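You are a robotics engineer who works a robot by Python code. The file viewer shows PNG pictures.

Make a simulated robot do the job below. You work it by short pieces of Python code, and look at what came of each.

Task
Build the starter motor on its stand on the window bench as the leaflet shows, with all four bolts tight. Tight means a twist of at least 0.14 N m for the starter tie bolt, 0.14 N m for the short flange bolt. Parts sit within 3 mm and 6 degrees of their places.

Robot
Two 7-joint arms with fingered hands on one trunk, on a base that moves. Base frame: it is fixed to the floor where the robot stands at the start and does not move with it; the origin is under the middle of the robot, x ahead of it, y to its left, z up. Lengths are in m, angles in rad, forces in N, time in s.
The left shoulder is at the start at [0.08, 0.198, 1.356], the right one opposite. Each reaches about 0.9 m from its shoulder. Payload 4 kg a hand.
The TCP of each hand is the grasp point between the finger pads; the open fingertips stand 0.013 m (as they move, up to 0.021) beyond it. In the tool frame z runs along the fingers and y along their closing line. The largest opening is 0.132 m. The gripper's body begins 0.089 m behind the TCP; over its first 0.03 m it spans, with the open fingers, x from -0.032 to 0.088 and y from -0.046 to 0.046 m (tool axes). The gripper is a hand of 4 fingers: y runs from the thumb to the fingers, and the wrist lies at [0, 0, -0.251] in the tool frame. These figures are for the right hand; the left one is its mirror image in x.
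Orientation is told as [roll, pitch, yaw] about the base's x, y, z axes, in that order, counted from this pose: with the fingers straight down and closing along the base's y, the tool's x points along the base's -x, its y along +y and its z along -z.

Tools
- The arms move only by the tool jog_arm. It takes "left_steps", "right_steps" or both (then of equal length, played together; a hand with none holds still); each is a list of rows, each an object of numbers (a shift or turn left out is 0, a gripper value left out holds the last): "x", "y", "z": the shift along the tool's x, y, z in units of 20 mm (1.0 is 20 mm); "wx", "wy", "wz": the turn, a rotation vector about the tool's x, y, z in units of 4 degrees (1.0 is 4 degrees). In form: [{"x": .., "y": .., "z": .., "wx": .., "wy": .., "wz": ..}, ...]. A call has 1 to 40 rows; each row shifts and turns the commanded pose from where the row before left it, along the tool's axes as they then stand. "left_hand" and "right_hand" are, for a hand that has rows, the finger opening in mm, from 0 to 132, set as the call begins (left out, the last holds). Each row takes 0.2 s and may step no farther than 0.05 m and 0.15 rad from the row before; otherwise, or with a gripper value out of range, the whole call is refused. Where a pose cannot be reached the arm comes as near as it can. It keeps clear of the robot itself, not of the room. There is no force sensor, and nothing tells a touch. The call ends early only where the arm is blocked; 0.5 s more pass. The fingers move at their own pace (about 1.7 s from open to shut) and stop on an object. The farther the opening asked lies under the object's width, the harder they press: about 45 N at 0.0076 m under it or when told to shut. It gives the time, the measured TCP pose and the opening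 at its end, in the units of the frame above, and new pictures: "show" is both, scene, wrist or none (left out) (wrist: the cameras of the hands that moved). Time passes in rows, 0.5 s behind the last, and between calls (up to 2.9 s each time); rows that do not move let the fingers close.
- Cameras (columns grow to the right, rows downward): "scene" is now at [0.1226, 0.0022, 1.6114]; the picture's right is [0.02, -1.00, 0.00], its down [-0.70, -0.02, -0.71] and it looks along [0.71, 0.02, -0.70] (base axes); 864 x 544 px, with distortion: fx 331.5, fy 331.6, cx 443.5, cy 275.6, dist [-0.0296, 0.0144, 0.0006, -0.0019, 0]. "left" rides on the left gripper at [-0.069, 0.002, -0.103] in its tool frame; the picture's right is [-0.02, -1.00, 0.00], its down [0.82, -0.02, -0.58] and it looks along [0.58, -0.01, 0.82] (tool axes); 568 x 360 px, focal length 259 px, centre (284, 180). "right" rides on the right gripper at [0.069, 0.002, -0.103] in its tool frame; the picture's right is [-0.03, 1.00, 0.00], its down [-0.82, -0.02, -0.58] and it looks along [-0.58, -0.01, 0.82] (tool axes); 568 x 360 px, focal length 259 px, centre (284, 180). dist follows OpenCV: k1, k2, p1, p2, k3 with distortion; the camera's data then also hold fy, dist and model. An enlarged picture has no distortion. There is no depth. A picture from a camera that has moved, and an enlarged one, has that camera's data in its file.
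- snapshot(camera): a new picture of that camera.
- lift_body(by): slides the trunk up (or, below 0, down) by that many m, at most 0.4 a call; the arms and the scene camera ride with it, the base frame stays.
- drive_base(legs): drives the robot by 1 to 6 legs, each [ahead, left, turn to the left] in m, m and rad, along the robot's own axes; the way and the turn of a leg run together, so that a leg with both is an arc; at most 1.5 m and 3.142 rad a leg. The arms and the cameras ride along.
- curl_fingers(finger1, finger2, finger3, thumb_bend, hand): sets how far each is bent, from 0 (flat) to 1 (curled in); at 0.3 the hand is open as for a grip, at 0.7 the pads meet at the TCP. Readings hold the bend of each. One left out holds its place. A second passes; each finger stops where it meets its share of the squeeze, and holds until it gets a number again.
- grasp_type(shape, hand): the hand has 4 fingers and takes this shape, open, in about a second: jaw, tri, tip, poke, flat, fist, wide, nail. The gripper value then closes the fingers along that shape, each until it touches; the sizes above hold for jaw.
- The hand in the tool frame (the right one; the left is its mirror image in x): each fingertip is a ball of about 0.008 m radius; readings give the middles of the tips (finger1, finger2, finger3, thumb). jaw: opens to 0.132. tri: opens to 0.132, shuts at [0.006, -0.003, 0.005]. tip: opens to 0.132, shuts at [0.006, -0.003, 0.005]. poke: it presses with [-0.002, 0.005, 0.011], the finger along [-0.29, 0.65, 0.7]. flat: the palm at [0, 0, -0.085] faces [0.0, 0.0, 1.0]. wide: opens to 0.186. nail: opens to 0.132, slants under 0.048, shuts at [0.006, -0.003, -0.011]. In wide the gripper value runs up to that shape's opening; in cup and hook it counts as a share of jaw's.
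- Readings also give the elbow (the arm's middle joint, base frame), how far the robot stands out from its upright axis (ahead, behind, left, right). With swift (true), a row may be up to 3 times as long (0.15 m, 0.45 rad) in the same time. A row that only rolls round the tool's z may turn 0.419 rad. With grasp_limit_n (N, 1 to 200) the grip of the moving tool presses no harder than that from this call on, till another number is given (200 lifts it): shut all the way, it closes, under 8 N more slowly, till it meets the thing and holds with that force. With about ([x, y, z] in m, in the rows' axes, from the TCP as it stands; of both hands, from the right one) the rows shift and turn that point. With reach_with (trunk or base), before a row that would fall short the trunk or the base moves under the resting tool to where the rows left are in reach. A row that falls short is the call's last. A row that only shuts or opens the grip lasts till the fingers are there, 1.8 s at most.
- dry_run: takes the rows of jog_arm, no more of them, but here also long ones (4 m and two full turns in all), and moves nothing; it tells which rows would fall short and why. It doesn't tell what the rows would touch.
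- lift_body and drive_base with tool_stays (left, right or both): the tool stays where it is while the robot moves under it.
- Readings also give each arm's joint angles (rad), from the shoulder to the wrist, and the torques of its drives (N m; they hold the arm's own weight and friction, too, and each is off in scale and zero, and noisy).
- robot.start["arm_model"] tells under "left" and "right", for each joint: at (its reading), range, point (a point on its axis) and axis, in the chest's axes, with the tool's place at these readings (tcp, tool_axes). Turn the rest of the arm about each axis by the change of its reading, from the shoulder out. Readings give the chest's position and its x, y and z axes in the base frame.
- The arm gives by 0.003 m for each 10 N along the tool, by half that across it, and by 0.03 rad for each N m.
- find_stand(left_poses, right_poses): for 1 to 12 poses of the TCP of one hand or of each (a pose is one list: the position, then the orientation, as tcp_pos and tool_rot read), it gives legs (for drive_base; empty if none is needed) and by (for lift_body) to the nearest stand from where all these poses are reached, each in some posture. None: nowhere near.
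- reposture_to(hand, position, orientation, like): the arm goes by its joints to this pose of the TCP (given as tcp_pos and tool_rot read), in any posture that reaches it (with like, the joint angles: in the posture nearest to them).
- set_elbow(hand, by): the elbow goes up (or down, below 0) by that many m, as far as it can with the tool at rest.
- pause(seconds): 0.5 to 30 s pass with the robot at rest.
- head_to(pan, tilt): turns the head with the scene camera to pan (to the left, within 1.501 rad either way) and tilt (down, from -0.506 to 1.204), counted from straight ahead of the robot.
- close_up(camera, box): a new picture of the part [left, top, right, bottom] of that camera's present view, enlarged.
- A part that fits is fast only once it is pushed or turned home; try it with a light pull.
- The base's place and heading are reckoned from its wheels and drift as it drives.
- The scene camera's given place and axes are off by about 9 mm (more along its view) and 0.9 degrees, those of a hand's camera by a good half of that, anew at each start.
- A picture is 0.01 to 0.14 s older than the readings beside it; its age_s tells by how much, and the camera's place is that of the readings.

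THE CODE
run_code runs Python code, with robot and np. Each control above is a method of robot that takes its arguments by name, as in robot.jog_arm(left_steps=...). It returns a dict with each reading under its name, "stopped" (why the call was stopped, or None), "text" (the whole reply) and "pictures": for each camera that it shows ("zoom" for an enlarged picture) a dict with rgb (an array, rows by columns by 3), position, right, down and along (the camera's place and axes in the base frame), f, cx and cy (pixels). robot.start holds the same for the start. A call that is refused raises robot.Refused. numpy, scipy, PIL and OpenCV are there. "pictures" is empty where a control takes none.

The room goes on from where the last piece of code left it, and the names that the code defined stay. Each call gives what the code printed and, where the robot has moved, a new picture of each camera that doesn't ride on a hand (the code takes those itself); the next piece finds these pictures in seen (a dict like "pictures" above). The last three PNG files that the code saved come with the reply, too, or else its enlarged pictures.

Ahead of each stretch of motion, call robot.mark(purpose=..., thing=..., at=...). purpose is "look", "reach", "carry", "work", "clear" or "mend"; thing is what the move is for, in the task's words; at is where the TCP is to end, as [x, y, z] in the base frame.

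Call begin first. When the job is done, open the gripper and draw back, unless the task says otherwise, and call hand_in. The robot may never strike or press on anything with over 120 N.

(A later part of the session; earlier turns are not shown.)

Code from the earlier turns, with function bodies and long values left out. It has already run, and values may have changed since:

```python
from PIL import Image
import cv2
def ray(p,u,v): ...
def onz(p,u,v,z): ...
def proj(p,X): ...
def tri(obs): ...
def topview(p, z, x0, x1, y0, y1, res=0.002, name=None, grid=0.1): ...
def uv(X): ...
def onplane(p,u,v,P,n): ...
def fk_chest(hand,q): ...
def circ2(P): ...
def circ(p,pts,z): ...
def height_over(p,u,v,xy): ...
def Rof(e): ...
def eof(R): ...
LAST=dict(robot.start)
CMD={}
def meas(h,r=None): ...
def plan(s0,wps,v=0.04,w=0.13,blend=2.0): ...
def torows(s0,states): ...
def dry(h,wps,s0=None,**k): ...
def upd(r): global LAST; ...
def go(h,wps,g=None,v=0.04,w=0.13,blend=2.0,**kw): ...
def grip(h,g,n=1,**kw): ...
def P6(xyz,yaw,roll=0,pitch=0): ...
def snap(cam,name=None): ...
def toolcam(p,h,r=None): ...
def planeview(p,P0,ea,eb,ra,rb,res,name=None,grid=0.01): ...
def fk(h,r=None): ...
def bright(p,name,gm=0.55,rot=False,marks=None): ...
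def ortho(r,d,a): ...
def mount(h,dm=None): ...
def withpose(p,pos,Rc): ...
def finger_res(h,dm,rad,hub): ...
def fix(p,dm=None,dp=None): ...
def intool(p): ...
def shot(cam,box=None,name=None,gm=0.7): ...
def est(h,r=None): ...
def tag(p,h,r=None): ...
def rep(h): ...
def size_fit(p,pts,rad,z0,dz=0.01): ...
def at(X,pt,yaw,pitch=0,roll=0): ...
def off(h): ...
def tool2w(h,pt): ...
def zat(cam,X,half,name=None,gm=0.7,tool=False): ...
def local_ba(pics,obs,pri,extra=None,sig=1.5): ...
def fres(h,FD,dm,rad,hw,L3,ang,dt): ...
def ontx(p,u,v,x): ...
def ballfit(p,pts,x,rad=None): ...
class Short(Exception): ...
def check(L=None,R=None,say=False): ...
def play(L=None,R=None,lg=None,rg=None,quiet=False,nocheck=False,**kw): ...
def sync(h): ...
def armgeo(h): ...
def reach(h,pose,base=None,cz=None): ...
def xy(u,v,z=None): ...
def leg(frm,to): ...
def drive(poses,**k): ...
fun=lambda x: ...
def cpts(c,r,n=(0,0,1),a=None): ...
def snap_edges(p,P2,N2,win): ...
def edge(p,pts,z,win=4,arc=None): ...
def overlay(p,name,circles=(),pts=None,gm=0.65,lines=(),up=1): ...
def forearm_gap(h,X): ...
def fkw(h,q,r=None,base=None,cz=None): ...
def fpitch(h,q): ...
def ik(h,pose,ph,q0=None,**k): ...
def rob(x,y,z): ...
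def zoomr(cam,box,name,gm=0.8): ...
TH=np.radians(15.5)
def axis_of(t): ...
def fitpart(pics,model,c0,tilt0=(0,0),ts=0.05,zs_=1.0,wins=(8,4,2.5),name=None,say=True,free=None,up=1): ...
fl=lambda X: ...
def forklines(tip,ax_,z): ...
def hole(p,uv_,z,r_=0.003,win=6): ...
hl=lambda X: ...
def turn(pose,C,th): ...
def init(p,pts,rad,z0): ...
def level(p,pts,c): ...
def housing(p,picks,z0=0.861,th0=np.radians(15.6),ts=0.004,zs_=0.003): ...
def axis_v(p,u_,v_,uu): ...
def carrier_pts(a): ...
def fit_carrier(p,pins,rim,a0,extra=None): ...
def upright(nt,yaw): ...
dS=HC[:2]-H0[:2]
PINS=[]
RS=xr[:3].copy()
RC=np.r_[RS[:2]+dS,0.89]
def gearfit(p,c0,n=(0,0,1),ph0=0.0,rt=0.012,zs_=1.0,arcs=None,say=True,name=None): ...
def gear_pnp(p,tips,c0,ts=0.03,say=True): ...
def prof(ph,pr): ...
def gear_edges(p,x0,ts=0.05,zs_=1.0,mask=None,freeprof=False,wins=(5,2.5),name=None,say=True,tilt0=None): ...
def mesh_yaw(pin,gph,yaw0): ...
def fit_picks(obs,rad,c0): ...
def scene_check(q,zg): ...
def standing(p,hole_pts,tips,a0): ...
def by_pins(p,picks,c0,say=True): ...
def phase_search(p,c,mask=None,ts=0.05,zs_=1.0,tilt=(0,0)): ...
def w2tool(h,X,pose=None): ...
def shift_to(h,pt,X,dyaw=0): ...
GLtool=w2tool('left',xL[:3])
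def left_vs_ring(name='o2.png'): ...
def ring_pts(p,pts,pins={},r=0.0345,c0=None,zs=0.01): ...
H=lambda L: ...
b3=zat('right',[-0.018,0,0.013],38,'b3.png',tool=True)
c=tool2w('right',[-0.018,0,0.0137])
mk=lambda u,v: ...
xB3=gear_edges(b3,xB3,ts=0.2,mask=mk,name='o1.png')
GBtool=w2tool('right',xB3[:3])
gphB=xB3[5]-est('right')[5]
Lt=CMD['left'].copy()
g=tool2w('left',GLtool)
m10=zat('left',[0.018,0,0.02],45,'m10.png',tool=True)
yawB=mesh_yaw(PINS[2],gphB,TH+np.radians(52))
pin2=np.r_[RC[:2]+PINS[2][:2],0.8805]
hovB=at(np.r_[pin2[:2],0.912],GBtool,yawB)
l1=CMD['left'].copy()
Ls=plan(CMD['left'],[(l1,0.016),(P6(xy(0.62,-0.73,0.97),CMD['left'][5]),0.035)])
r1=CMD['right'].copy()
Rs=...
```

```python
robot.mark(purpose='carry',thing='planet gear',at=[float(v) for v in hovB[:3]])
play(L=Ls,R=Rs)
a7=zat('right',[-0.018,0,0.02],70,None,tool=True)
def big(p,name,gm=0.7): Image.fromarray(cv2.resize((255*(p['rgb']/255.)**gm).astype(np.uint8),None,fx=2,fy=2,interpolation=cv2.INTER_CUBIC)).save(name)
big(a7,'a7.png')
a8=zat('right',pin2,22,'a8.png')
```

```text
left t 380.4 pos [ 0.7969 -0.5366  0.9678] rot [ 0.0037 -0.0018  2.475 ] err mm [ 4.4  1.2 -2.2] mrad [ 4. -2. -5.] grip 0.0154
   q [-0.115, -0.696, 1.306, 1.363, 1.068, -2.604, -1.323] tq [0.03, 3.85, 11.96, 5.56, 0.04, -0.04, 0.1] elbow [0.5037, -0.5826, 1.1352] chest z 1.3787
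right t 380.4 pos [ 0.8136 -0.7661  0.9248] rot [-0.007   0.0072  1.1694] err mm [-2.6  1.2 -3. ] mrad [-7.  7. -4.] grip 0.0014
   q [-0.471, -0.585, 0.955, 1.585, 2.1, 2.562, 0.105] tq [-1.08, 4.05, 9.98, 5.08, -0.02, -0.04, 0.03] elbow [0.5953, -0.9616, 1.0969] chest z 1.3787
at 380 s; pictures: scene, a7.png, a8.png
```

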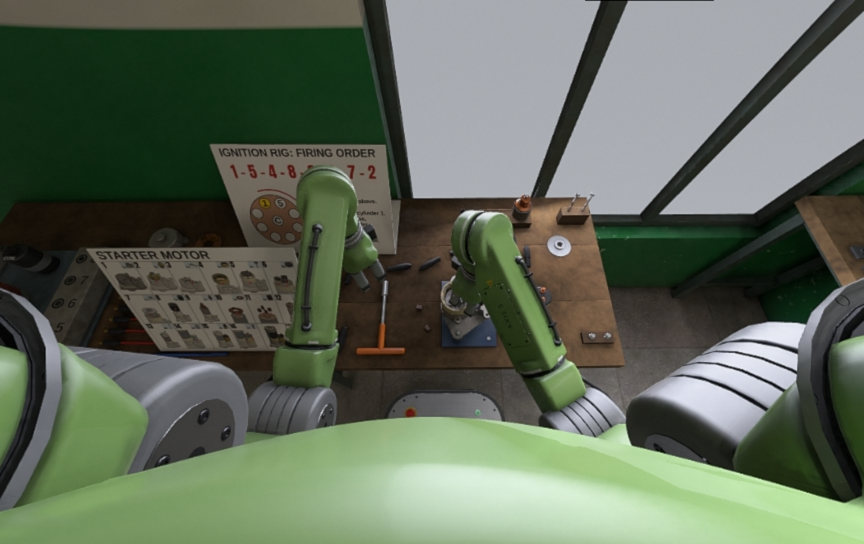

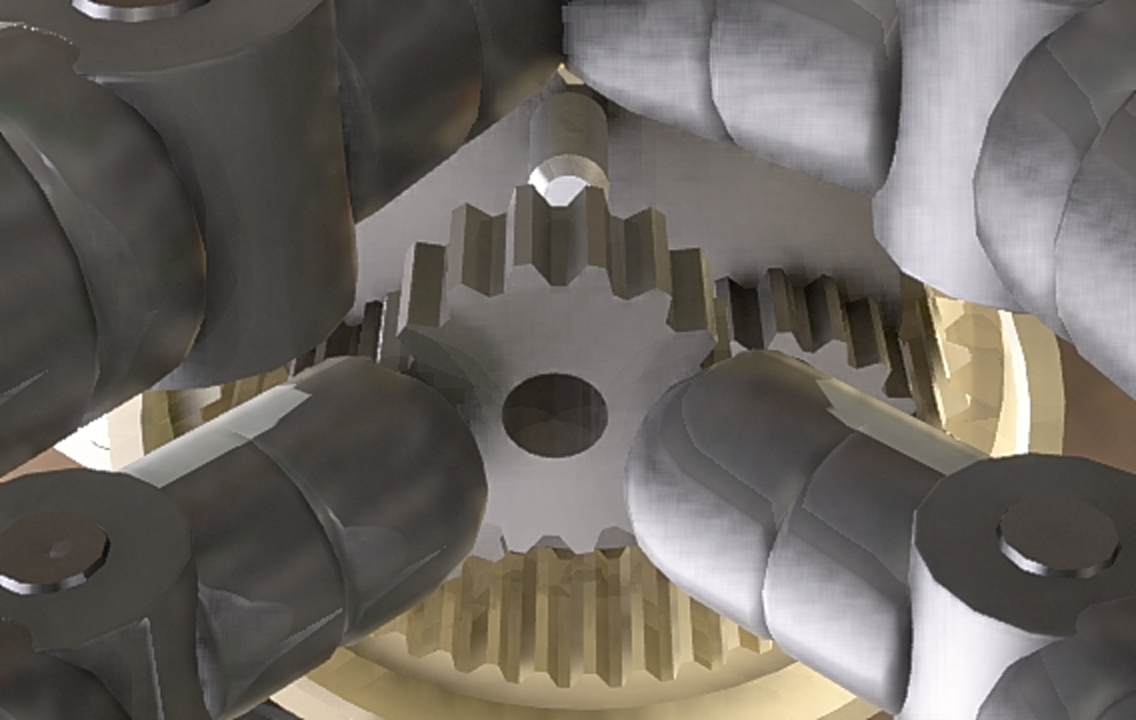

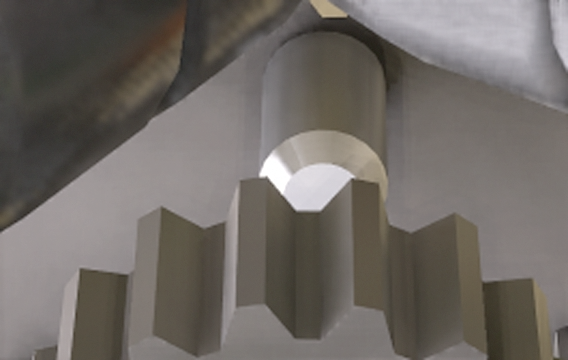

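```python
c=ring_pts(a7,H([(999,313),(1012,370),(1016,420),(1014,452),(140,400),(141,445),(345,690),(380,712),(810,690)]),zs=0.0003)
for z in (0.8795,0.8805,0.8815): print(onz(a8,323.5,201,z))
print(tool2w('right',GBtool), RC[:2]+PINS[2][:2])
overlay(a7,'o1.png',[(RC,0.0345,np.array([0,0,1.])),(RC,0.0353,np.array([0,0,1.]))],up=2)
```

```text
ring [ 0.8273 -0.7337  0.89  ] [-0.35 -0.16  0.19  0.43 -0.13  0.17 -0.33  0.31 -0.22 -0.03]
[ 0.8215 -0.7479  0.8795]
[ 0.8212 -0.7484  0.8805]
[ 0.821  -0.749   0.8815]
[ 0.8216 -0.7498  0.9109] [ 0.8225 -0.7504]
at 380 s; pictures: o1.png
```

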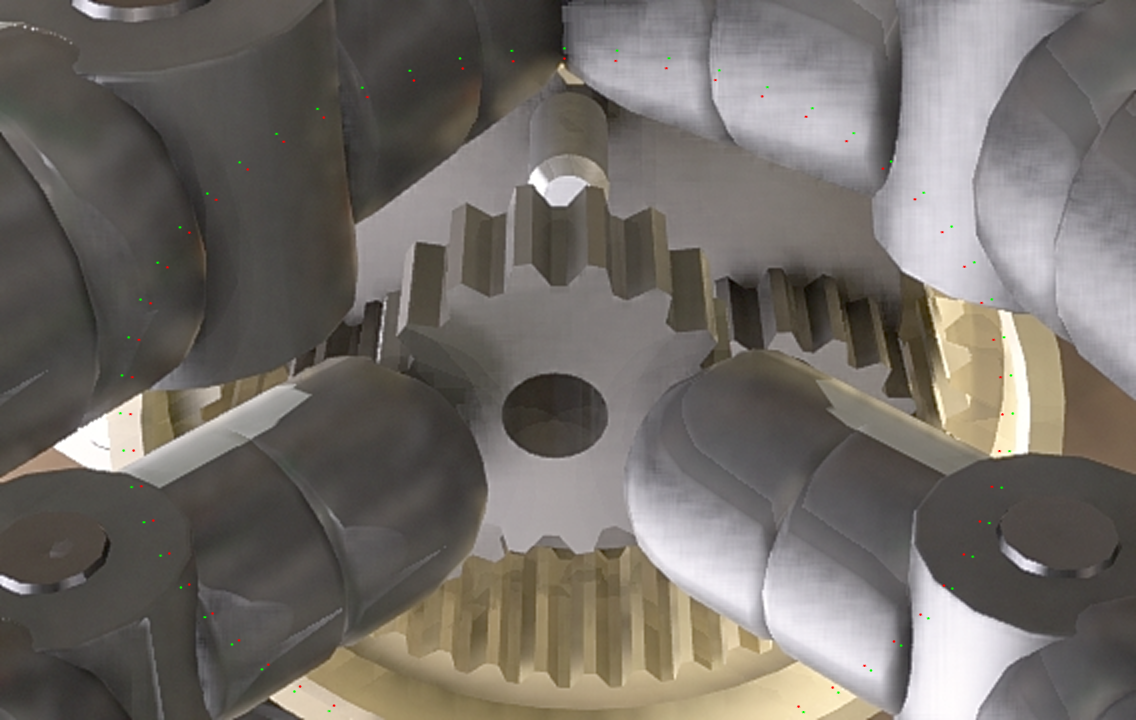

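```python
m14=zat('left',RC,50,None); big(m14,'m14.png')
s1=zat('scene',RS,30,'s1.png')
```

```text
at 380 s; pictures: m14.png, s1.png
```

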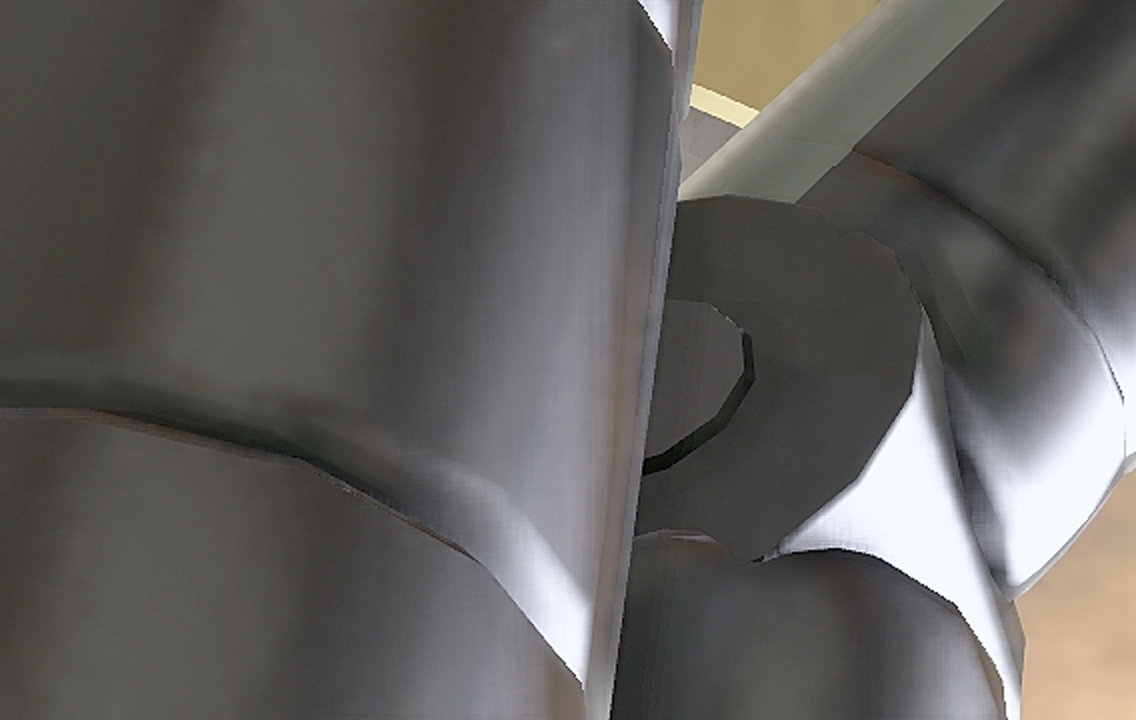

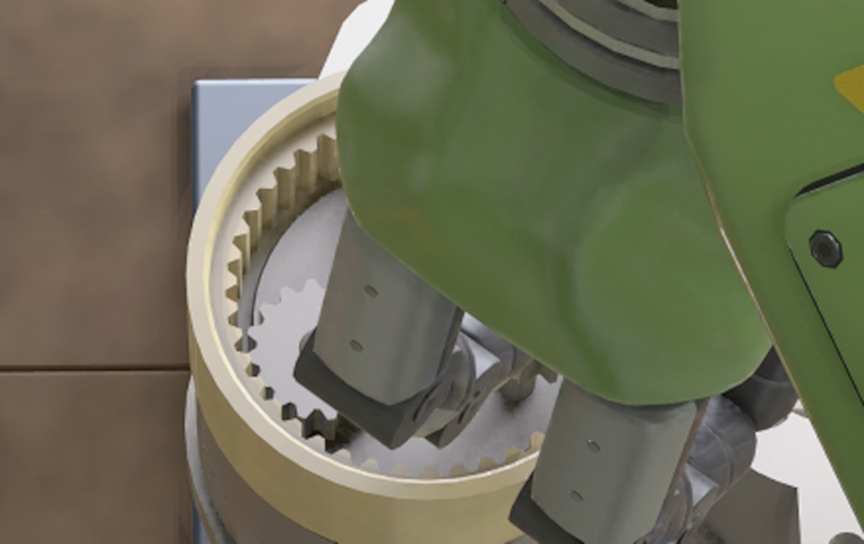

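```python
P2=np.array([0.8210,-0.7490,0.8950])
Rt=shift_to('right',GBtool,P2)
robot.mark(purpose='carry',thing='planet gear',at=[float(v) for v in Rt[:3]])
go('right',[Rt],v=0.005)
g=tool2w('right',GBtool); print(g)
a7=zat('right',[-0.018,0,0.02],70,None,tool=True); big(a7,'a7.png')
```

```text
right t 381.9 pos [ 0.8138 -0.7658  0.9079] rot [-0.0065  0.0078  1.1694] err mm [-1.8  0.7 -3.9] mrad [-6.  8. -4.] grip 0.0014
   q [-0.473, -0.553, 0.878, 1.597, 2.154, 2.494, 0.161] tq [-1.11, 4.01, 9.5, 5.17, 0.06, -0.02, 0.04] elbow [0.5927, -0.9659, 1.0896] chest z 1.3787
[ 0.8218 -0.7495  0.894 ]
at 382 s; pictures: scene, a7.png
```

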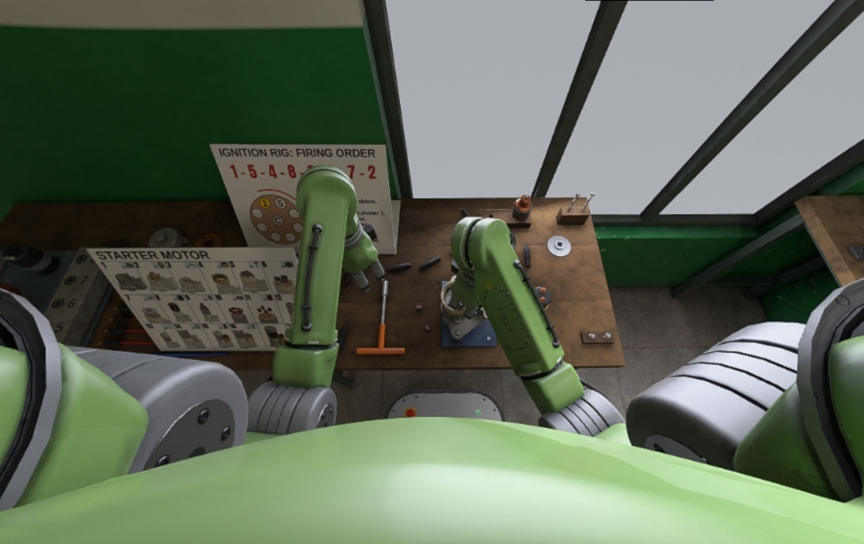

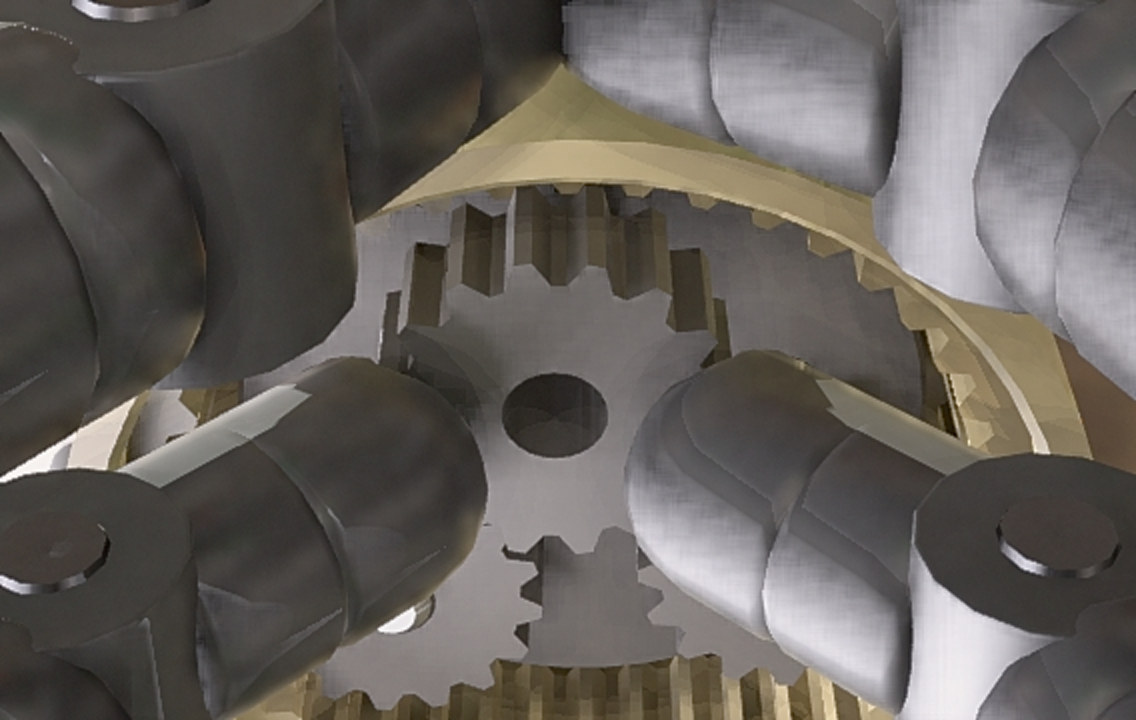

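```python
pts=H([(1037,452),(1008,395),(960,332),(900,276),(830,238),(740,205),(650,188),(560,183),(480,190),(400,208),(365,222),(134,400),(108,468)])
c=ring_pts(a7,pts)
q=onz(a7,*H([(394,613)])[0],c[2]-0.0095); d=q[:2]-c[:2]; print(q,np.linalg.norm(d),np.degrees(np.arctan2(d[1],d[0])-TH))
print((g-c)*1000,PINS[2]*1000, 'gear dir',np.degrees(np.arctan2(*(g-c)[[1,0]])-TH)%360)
```

```text
ring [ 0.8281 -0.7323  0.8912] [-0.02 -0.11 -0.05  0.22  0.06  0.02 -0.05 -0.01 -0.   -0.01 -0.16  0.16 -0.06  0.02]
[ 0.8451 -0.729   0.8817] 0.017266754608977686 -4.62850988708356
[ -6.3571 -17.2171   2.7922] [ -6.1456 -17.7602 879.    ] gear dir 234.23418762401687
at 382 s; pictures: none, as the robot has not moved
```

```python
Rm=CMD['right'].copy(); Rm[:3]+=[-0.0007,0.0001,-0.0015]
Rt=Rm.copy(); Rt[2]-=0.0062
robot.mark(purpose='carry',thing='planet gear',at=[float(v) for v in Rt[:3]])
go('right',[(Rm,0.001),(Rt,0.002)])
g=tool2w('right',GBtool); print(g,LAST['right_fingertips'])
a10=zat('right',[-0.018,0,0.02],45,'a10.png',tool=True)
```

```text
right t 383.8 pos [ 0.812  -0.7667  0.9015] rot [-0.0068  0.0075  1.1705] err mm [-2.9 -0.3 -2.6] mrad [-7.  8. -2.] grip 0.0014
   q [-0.475, -0.55, 0.85, 1.609, 2.175, 2.466, 0.182] tq [-1.01, 3.89, 9.06, 4.86, 0.05, 0.0, 0.05] elbow [0.5922, -0.9688, 1.088] chest z 1.3787
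[ 0.82   -0.7504  0.8876] [[0.0179, 0.0058, 0.0034], [-0.0172, 0.0105, 0.0058], [-0.0181, -0.0124, 0.0064], [0.0185, -0.0064, 0.0036]]
at 384 s; pictures: scene, a10.png
```

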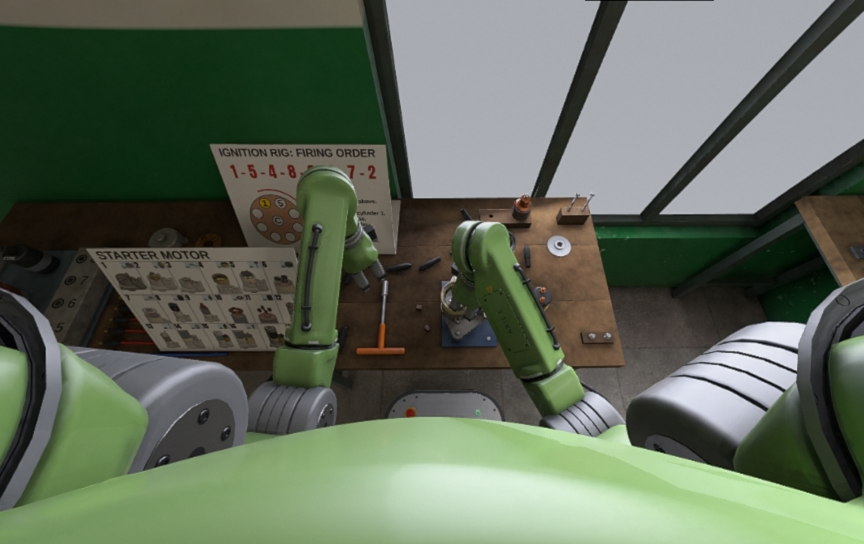

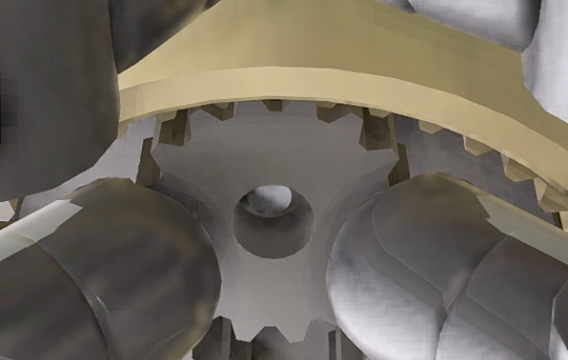

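```python
a7=zat('right',[-0.018,0,0.015],80,None,tool=True); big(a7,'a7.png')
```

```text
at 384 s; pictures: a7.png
```

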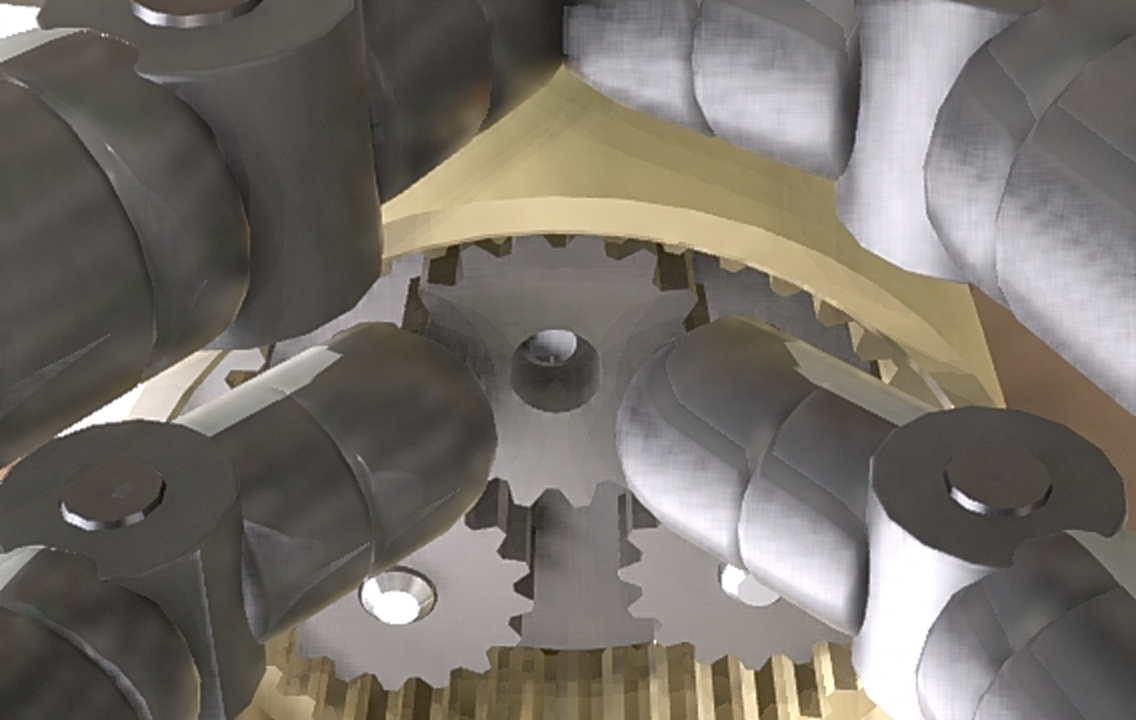

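```python
def spin_of(p,px0,px1,z=0.8815):
    a=onz(p,*px0,z); b=onz(p,*px1,z); d=b-a
    print(a,b,'dist',np.linalg.norm(d)*1000,'spin',np.degrees(np.arctan2(d[1],d[0])-TH)-150)
    return a,b
a,b=spin_of(a7,*H([(396,607),(762,589)]))
print(onz(a7,*H([(552,345)])[0],0.8815))
```

```text
[ 0.8451 -0.729   0.8815] [ 0.815  -0.7181  0.8815] dist 32.026219250708444 spin -5.489872230494939
[ 0.821  -0.7491  0.8815]
at 384 s; pictures: none, as the robot has not moved
```

```python
Rm=CMD['right'].copy(); Rm[:3]+=[0.0006,0.0006,-0.0018]
Rt=Rm.copy(); Rt[:3]+=[0.0016,-0.0003,-0.0004]
robot.mark(purpose='work',thing='planet carrier',at=[float(v) for v in Rt[:3]])
go('right',[(Rm,0.0012),(Rt,0.0008)])
g=tool2w('right',GBtool); print(g,LAST['right_fingertips'])
a7=zat('right',[-0.018,0,0.015],80,None,tool=True); big(a7,'a7.png')
```

```text
right t 385.3 pos [ 0.8149 -0.7649  0.8996] rot [-0.0073  0.0071  1.1712] err mm [-2.2  1.2 -2.4] mrad [-7.  7. -2.] grip 0.0014
   q [-0.473, -0.534, 0.84, 1.599, 2.182, 2.456, 0.188] tq [-0.49, 4.19, 10.24, 5.5, -0.05, -0.02, -0.01] elbow [0.5931, -0.9649, 1.0849] chest z 1.3787
[ 0.8229 -0.7486  0.8857] [[0.0179, 0.0058, 0.0034], [-0.0172, 0.0105, 0.0058], [-0.0181, -0.0124, 0.0064], [0.0185, -0.0064, 0.0036]]
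at 385 s; pictures: scene, a7.png
```

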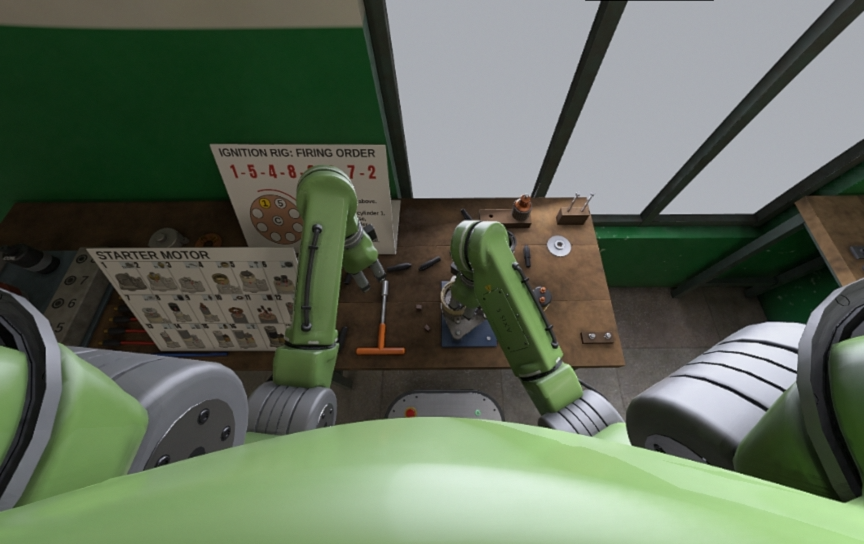

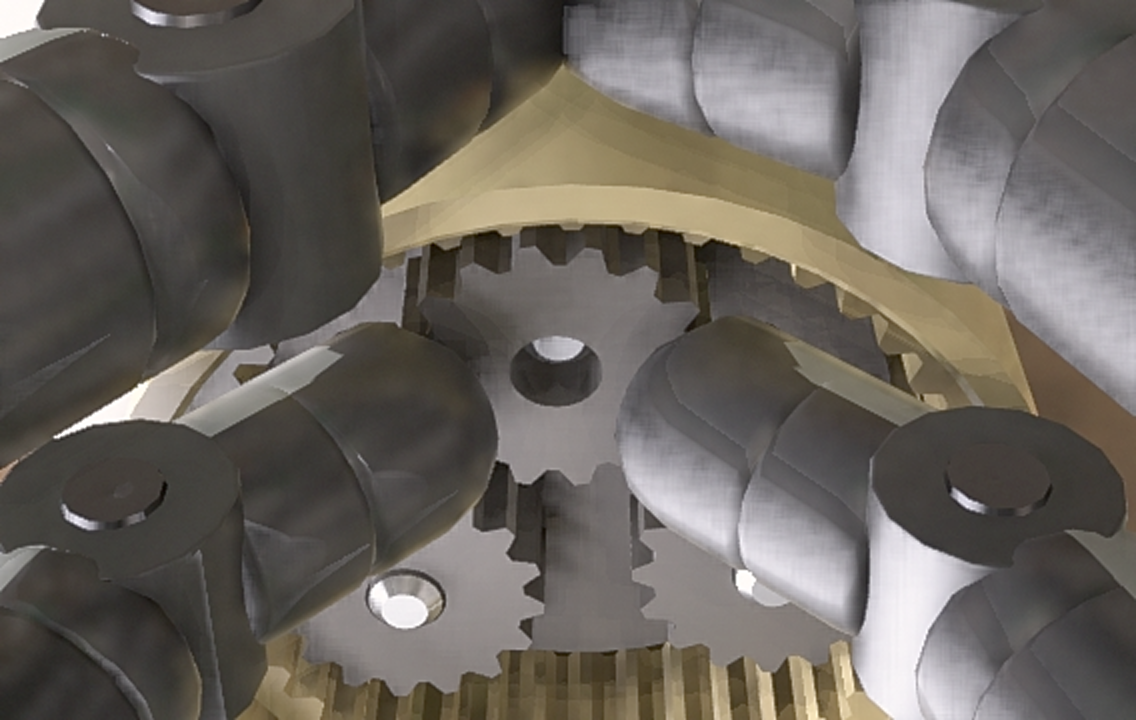

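```python
a,b=spin_of(a7,*H([(404,611),(778,589)]))
print(onz(a7,*H([(559,343)])[0],0.8815))
```

```text
[ 0.8467 -0.728   0.8815] [ 0.8162 -0.7175  0.8815] dist 32.2418687496378 spin -4.67352336601698
[ 0.8228 -0.7485  0.8815]
at 385 s; pictures: none, as the robot has not moved
```

```python
Rt=CMD['right'].copy(); Rt[:3]+=[0.0011,-0.0013,0]
robot.mark(purpose='work',thing='planet carrier',at=[float(v) for v in Rt[:3]])
go('right',[(Rt,0.0008)])
g=tool2w('right',GBtool); print(g,LAST['right_fingertips'])
a7=zat('right',[-0.018,0,0.015],80,None,tool=True); big(a7,'a7.png')
```

```text
right t 386.4 pos [ 0.8155 -0.7665  0.8996] rot [-0.0065  0.0079  1.1704] err mm [-2.7  0.8 -2.4] mrad [-6.  8. -3.] grip 0.0014
   q [-0.466, -0.536, 0.84, 1.599, 2.183, 2.456, 0.183] tq [-0.82, 4.17, 9.21, 5.11, -0.18, -0.18, 0.01] elbow [0.5931, -0.9649, 1.0849] chest z 1.3787
[ 0.8234 -0.7503  0.8857] [[0.0179, 0.0058, 0.0034], [-0.0172, 0.0105, 0.0058], [-0.0181, -0.0124, 0.0064], [0.0185, -0.0064, 0.0036]]
at 386 s; pictures: scene, a7.png
```

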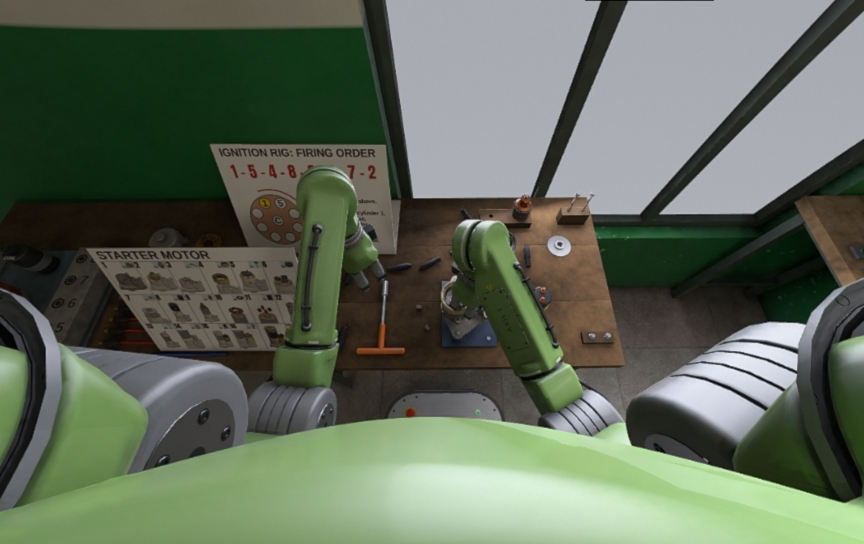

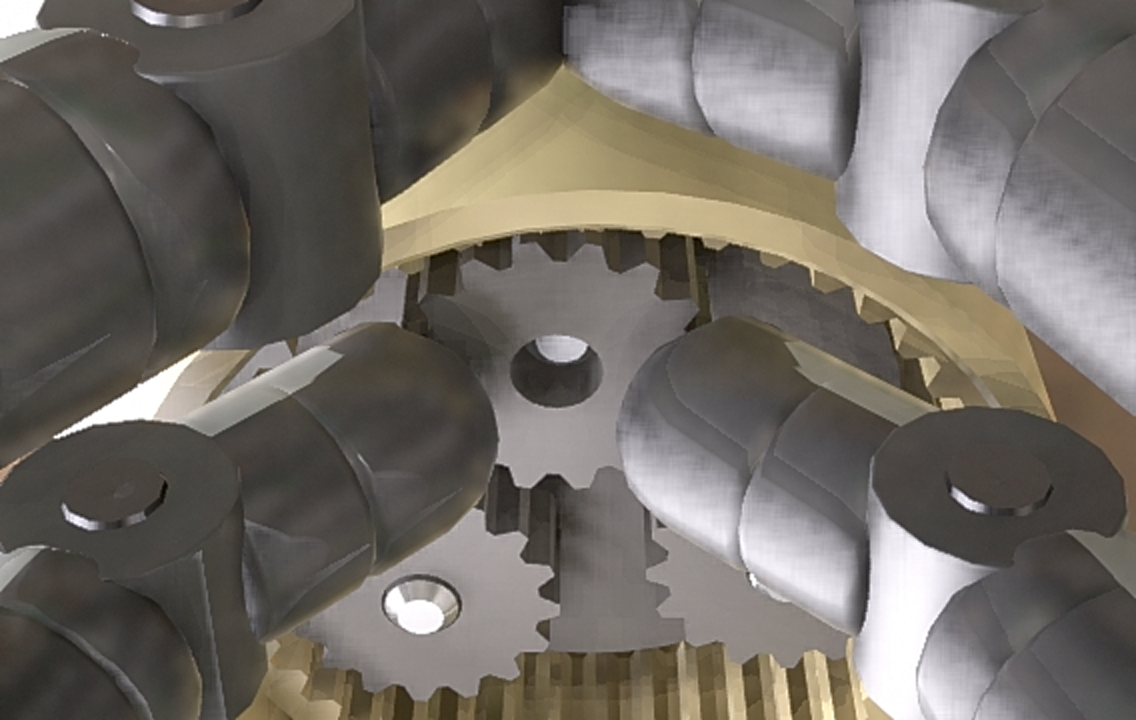

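```python
a=onz(a7,*H([(420,617)])[0],0.8815); c2=onz(a7,*H([(561,344)])[0],0.8815); d=a-c2
print(a,c2,np.linalg.norm(d),np.degrees(np.arctan2(d[1],d[0])-TH)-30)
```

```text
[ 0.8463 -0.7286  0.8815] [ 0.8233 -0.75    0.8815] 0.03144164400191575 -2.5048811710161054
at 386 s; pictures: none, as the robot has not moved
```

```python
robot.mark(purpose='clear',thing='planet gear',at=[float(v) for v in CMD['right'][:3]+[0,0,0.04]])
grip('right',17,n=2,quiet=True)
a7=zat('right',[-0.018,0,0.015],80,None,tool=True); big(a7,'a7.png')
```

```text
at 388 s; pictures: scene, a7.png
```

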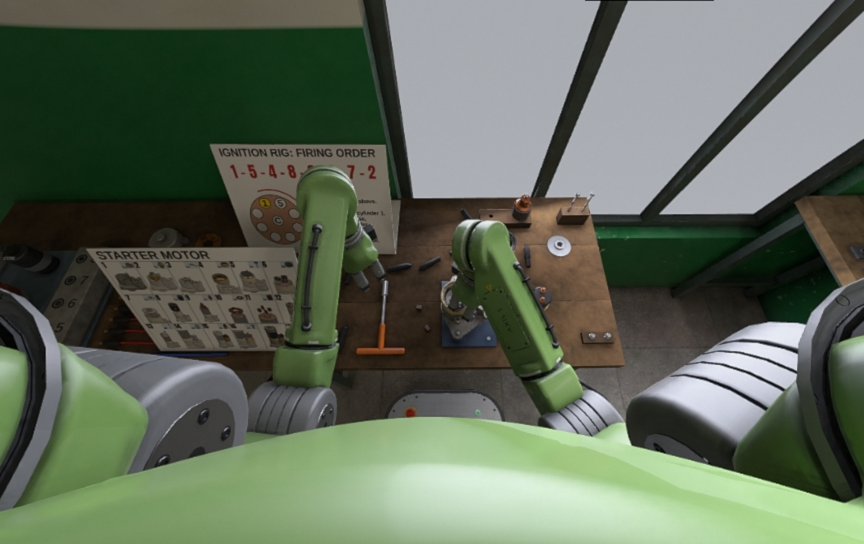

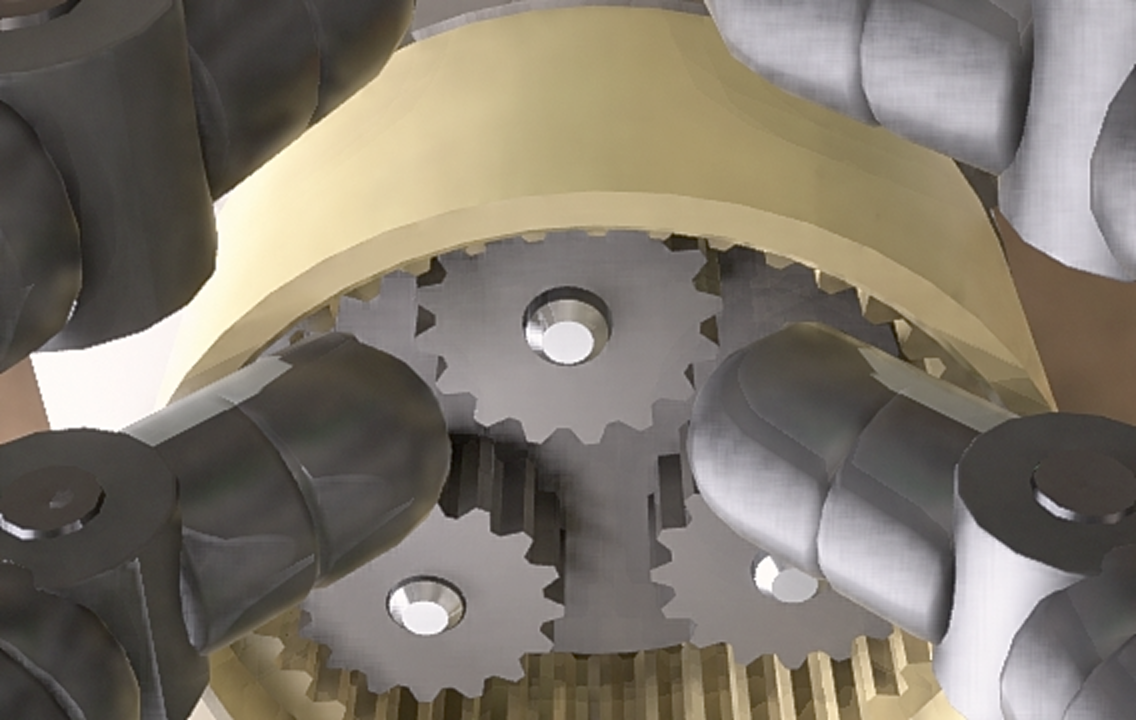

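```python
a,b=spin_of(a7,*H([(422,618),(793,587)]))
c2=onz(a7,*H([(566,343)])[0],0.8815); CARC=(a+b+c2)/3; print('carrier centre',CARC)
for nm,(u,v,z) in dict(disc=(0.779,-1.236,0.78),yoke=(0.781,-1.063,0.815),arm=(0.871,-1.1175,0.87),tie=(0.874,-1.309,0.89),ringhi=(0.602,-0.928,1.05)).items():
    print(nm,[ (cz,reach('right',P6(xy(u,v,z),TH),cz=cz)) for cz in (1.42,1.38,1.33,1.28)])
s1=zat('scene',xy(0.797,-1.236,0.765),26,'s1.png')
s2=zat('scene',xy(0.85,-1.1,0.83),45,'s2.png')
```

```text
[ 0.8468 -0.7288  0.8815] [ 0.8162 -0.7192  0.8815] dist 32.06236260622992 spin -2.824428501794415
carrier centre [ 0.8288 -0.7328  0.8815]
disc [(1.42, (-17, np.float64(0.489), (-35, -23))), (1.38, (-17, np.float64(0.489), (-28, -13))), (1.33, (-17, np.float64(0.489), (-21, -3))), (1.28, (-17, np.float64(0.489), (-15, 6)))]
yoke [(1.42, (3, np.float64(0.468), (-28, -11))), (1.38, (3, np.float64(0.468), (-23, -3))), (1.33, (3, np.float64(0.468), (-17, 6))), (1.28, (3, np.float64(0.468), (-11, 15)))]
arm [(1.42, (-3, np.float64(0.559), (-27, -16))), (1.38, (-3, np.float64(0.559), (-20, -6))), (1.33, (-3, np.float64(0.559), (-13, 3))), (1.28, (-3, np.float64(0.559), (-7, 11)))]
tie [(1.42, (-21, np.float64(0.603), None)), (1.38, (-21, np.float64(0.603), None)), (1.33, (-21, np.float64(0.603), (-16, -5))), (1.28, (-21, np.float64(0.603), (-9, 4)))]
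ringhi [(1.42, (29, np.float64(0.33), (16, 20))), (1.38, (29, np.float64(0.33), None)), (1.33, (29, np.float64(0.33), None)), (1.28, (29, np.float64(0.33), None))]
at 388 s; pictures: s1.png, s2.png
```

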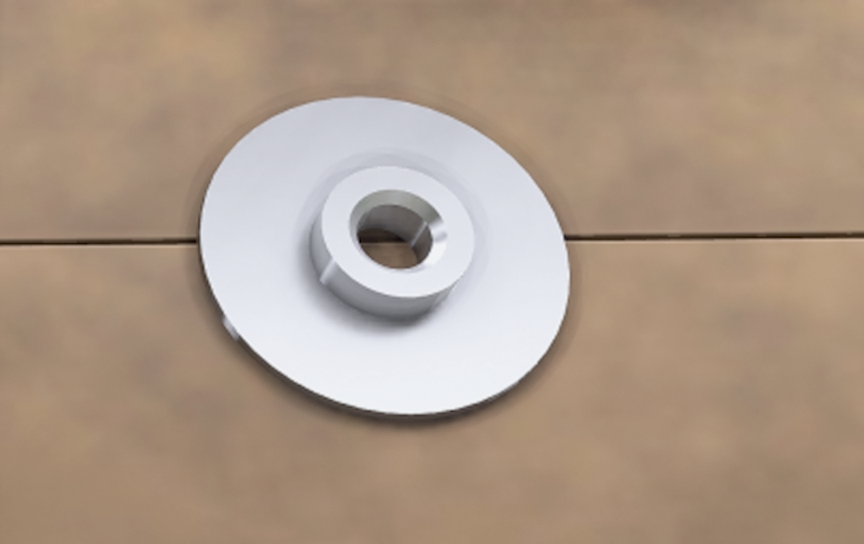

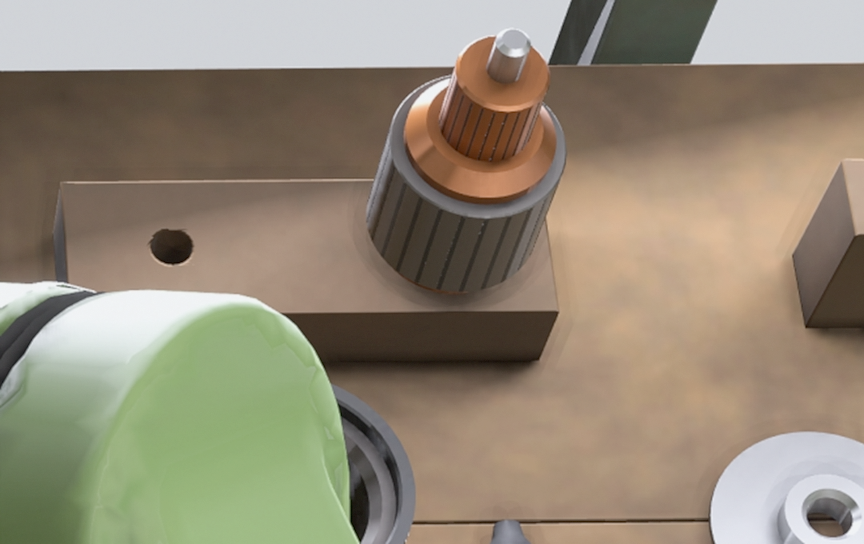

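```python
c=onz(s1,385,254,0.762); print(c,uv(c[:2]))
for px in [(201,235),(570,275),(360,97),(410,414)]: print(np.linalg.norm(onz(s1,*px,0.762)-c)*1000)
print([ (z,np.round(onz(s1,398,231,z)-c,4)) for z in (0.766,0.768,0.77,0.772)])
xd=fitpart(s1,[(0.0335,0,None),(0.0135,0.008,None),(0.0085,0.008,None)],c,ts=0.001,zs_=0.0001,free=[(0,0),(1,0),(1,1),(2,0),(2,1)],name='o1.png',wins=(10,5,2.5))
```

```text
[ 1.1025 -0.9713  0.762 ] [ 0.8028 -1.2306]
34.22378280387612
34.278410152436905
34.111600483820126
33.776762880993275
[(0.766, array([ 0.003 , -0.0008,  0.004 ])), (0.768, array([ 0.0017, -0.0003,  0.006 ])), (0.77, array([0.0004, 0.0002, 0.008 ])), (0.772, array([-0.0009,  0.0007,  0.01  ]))]
fit [ 1.1027 -0.971   0.762 ] tilt deg [-0.02  0.02] free [34.12 14.01  8.12  8.66  8.69] inliers 301/354 rms 0.41
at 388 s; pictures: o1.png
```

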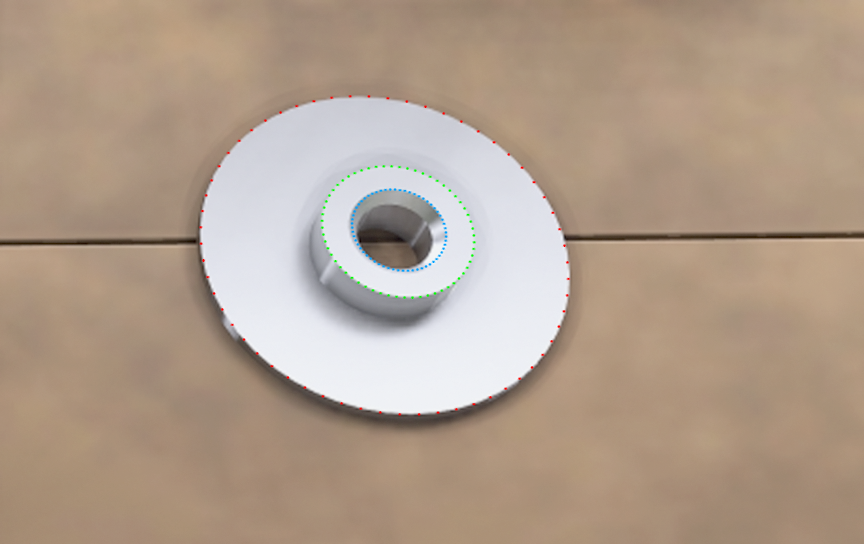

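```python
BOSS=np.r_[xd[:2]+dS,0.770]
yD=TH+np.radians(8)
preD=at(BOSS+[0,0,0.025],[-0.018,0,0.012],yD); preD[:3]-=[-0.001,0,-0.001]
r1=CMD['right'].copy(); r1[2]=0.93
m=P6(xy(0.74,-1.17,0.92),yD+0.15)
robot.mark(purpose='reach',thing='cover plate',at=[float(v) for v in preD[:3]])
Rs=plan(CMD['right'],[(r1,0.015),(m,0.04),(preD+[0,0,0.04,0,0,0],0.035),(preD,0.018)])
play(R=Rs[:3],quiet=True) if False else None
play(R=Rs,rg=29)
d1=zat('right',BOSS,95,'d1.png')
s1=zat('scene',RS,30,'s1.png')
```

```text
right t 391.9 pos [ 1.0873 -0.9811  0.8081] rot [-0.0093 -0.0012  0.4115] err mm [-2.4 -1.1  0.1] mrad [-9. -1.  1.] grip 0.0288
   q [0.297, 0.363, 0.274, 0.892, 2.552, 1.843, 0.55] tq [-0.86, 13.35, 11.44, 5.51, 0.0, 0.06, 0.01] elbow [0.7826, -0.9704, 1.1089] chest z 1.3794
at 392 s; pictures: scene, d1.png, s1.png
```

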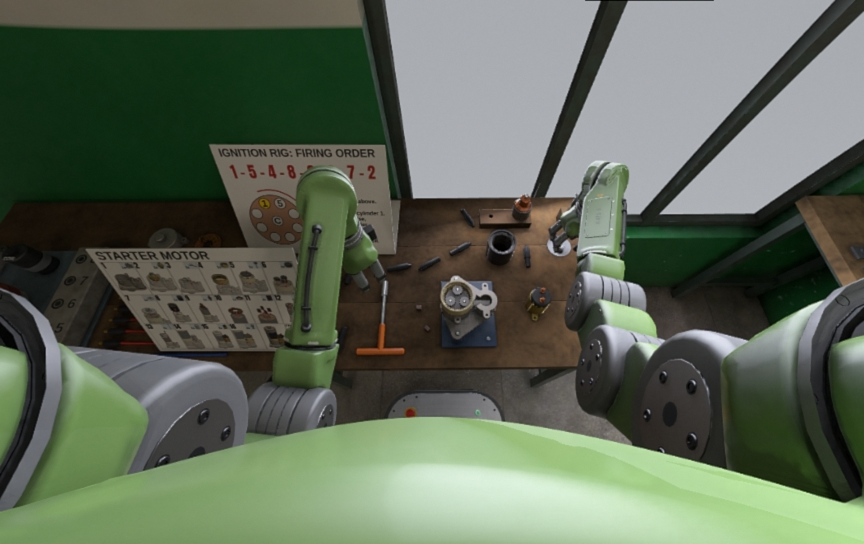

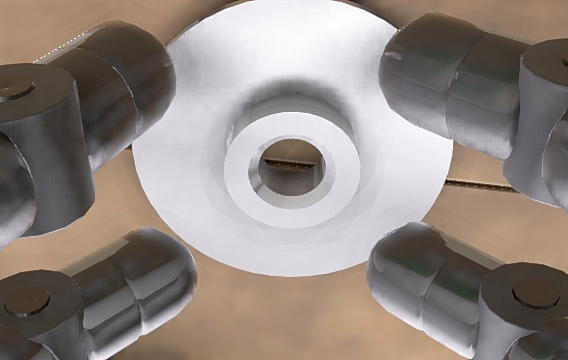

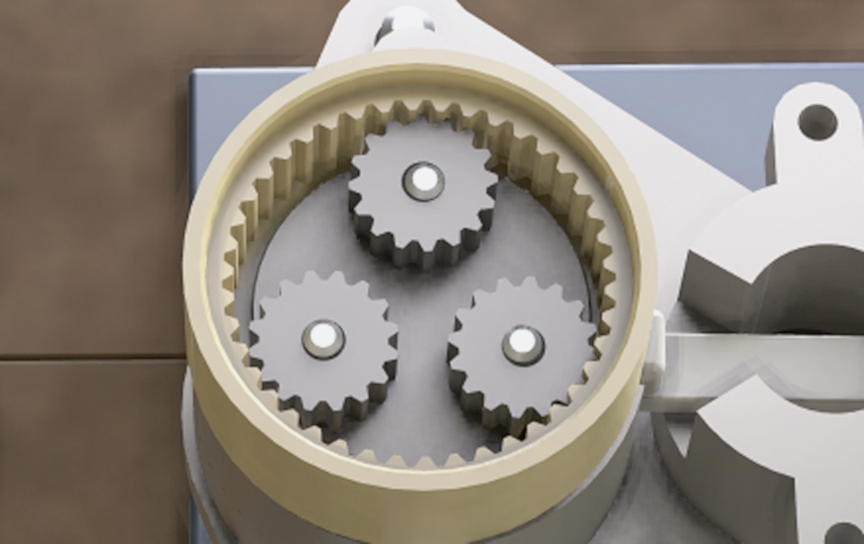

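```python
c=onz(d1,292,169,0.770)
DISC=[(0.0140,0,None),(0.00866,0,None),(0.03412,-0.0081,[(110,250),(-25,25)])]
xd2=fitpart(d1,DISC,c,ts=0.005,zs_=0.01,name='o1.png',wins=(6,3,2),free=[(2,0),(1,0)])
print(w2tool('right',xd2[:3]))
```

```text
fit [ 1.1032 -0.9721  0.7699] tilt deg [0.02 0.16] free [34.02  8.98] inliers 288/292 rms 0.21
[-0.0181  0.0023  0.0382]
at 392 s; pictures: o1.png
```

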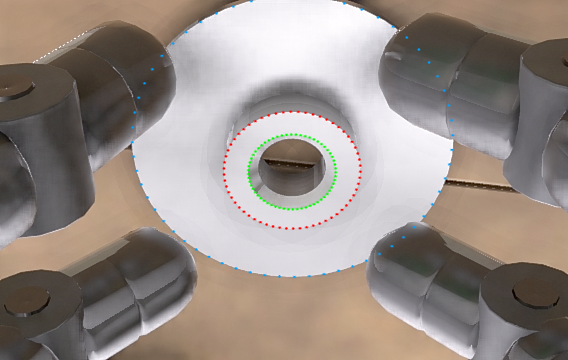

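```python
Rt=shift_to('right',[-0.018,-0.0003,0.0128],xd2[:3]); Rm=Rt.copy(); Rm[2]+=0.011
robot.mark(purpose='reach',thing='cover plate',at=[float(v) for v in Rt[:3]])
go('right',[(Rm,0.007),(Rt,0.005)])
d2=zat('right',BOSS,95,None)
DISC=[(0.0140,0,None),(0.009,0,None),(0.034,-0.0081,[(140,220),(-25,25)])]
xd3=fitpart(d2,DISC,xd2[:3],ts=0.005,zs_=0.01,name='o1.png',wins=(8,3,2))
print(w2tool('right',xd3[:3]),LAST['right_fingertips'])
```

```text
right t 393.6 pos [ 1.0866 -0.9786  0.7831] rot [-0.0104 -0.0014  0.4123] err mm [-2.3 -0.8  0.5] mrad [-10.  -1.   2.] grip 0.0288
   q [0.291, 0.407, 0.206, 0.834, 2.602, 1.73, 0.607] tq [-0.89, 13.28, 11.15, 5.16, 0.04, -0.06, 0.04] elbow [0.7881, -0.9689, 1.1078] chest z 1.3794
fit [ 1.1039 -0.9722  0.7704] tilt deg [0.03 0.15] free [] inliers 245/256 rms 0.24
[-0.0185 -0.0009  0.0128] [[0.0184, 0.0233, 0.0046], [-0.0184, 0.0222, 0.0054], [-0.0176, -0.022, 0.0055], [0.0177, -0.0216, 0.0051]]
at 394 s; pictures: scene, o1.png
```

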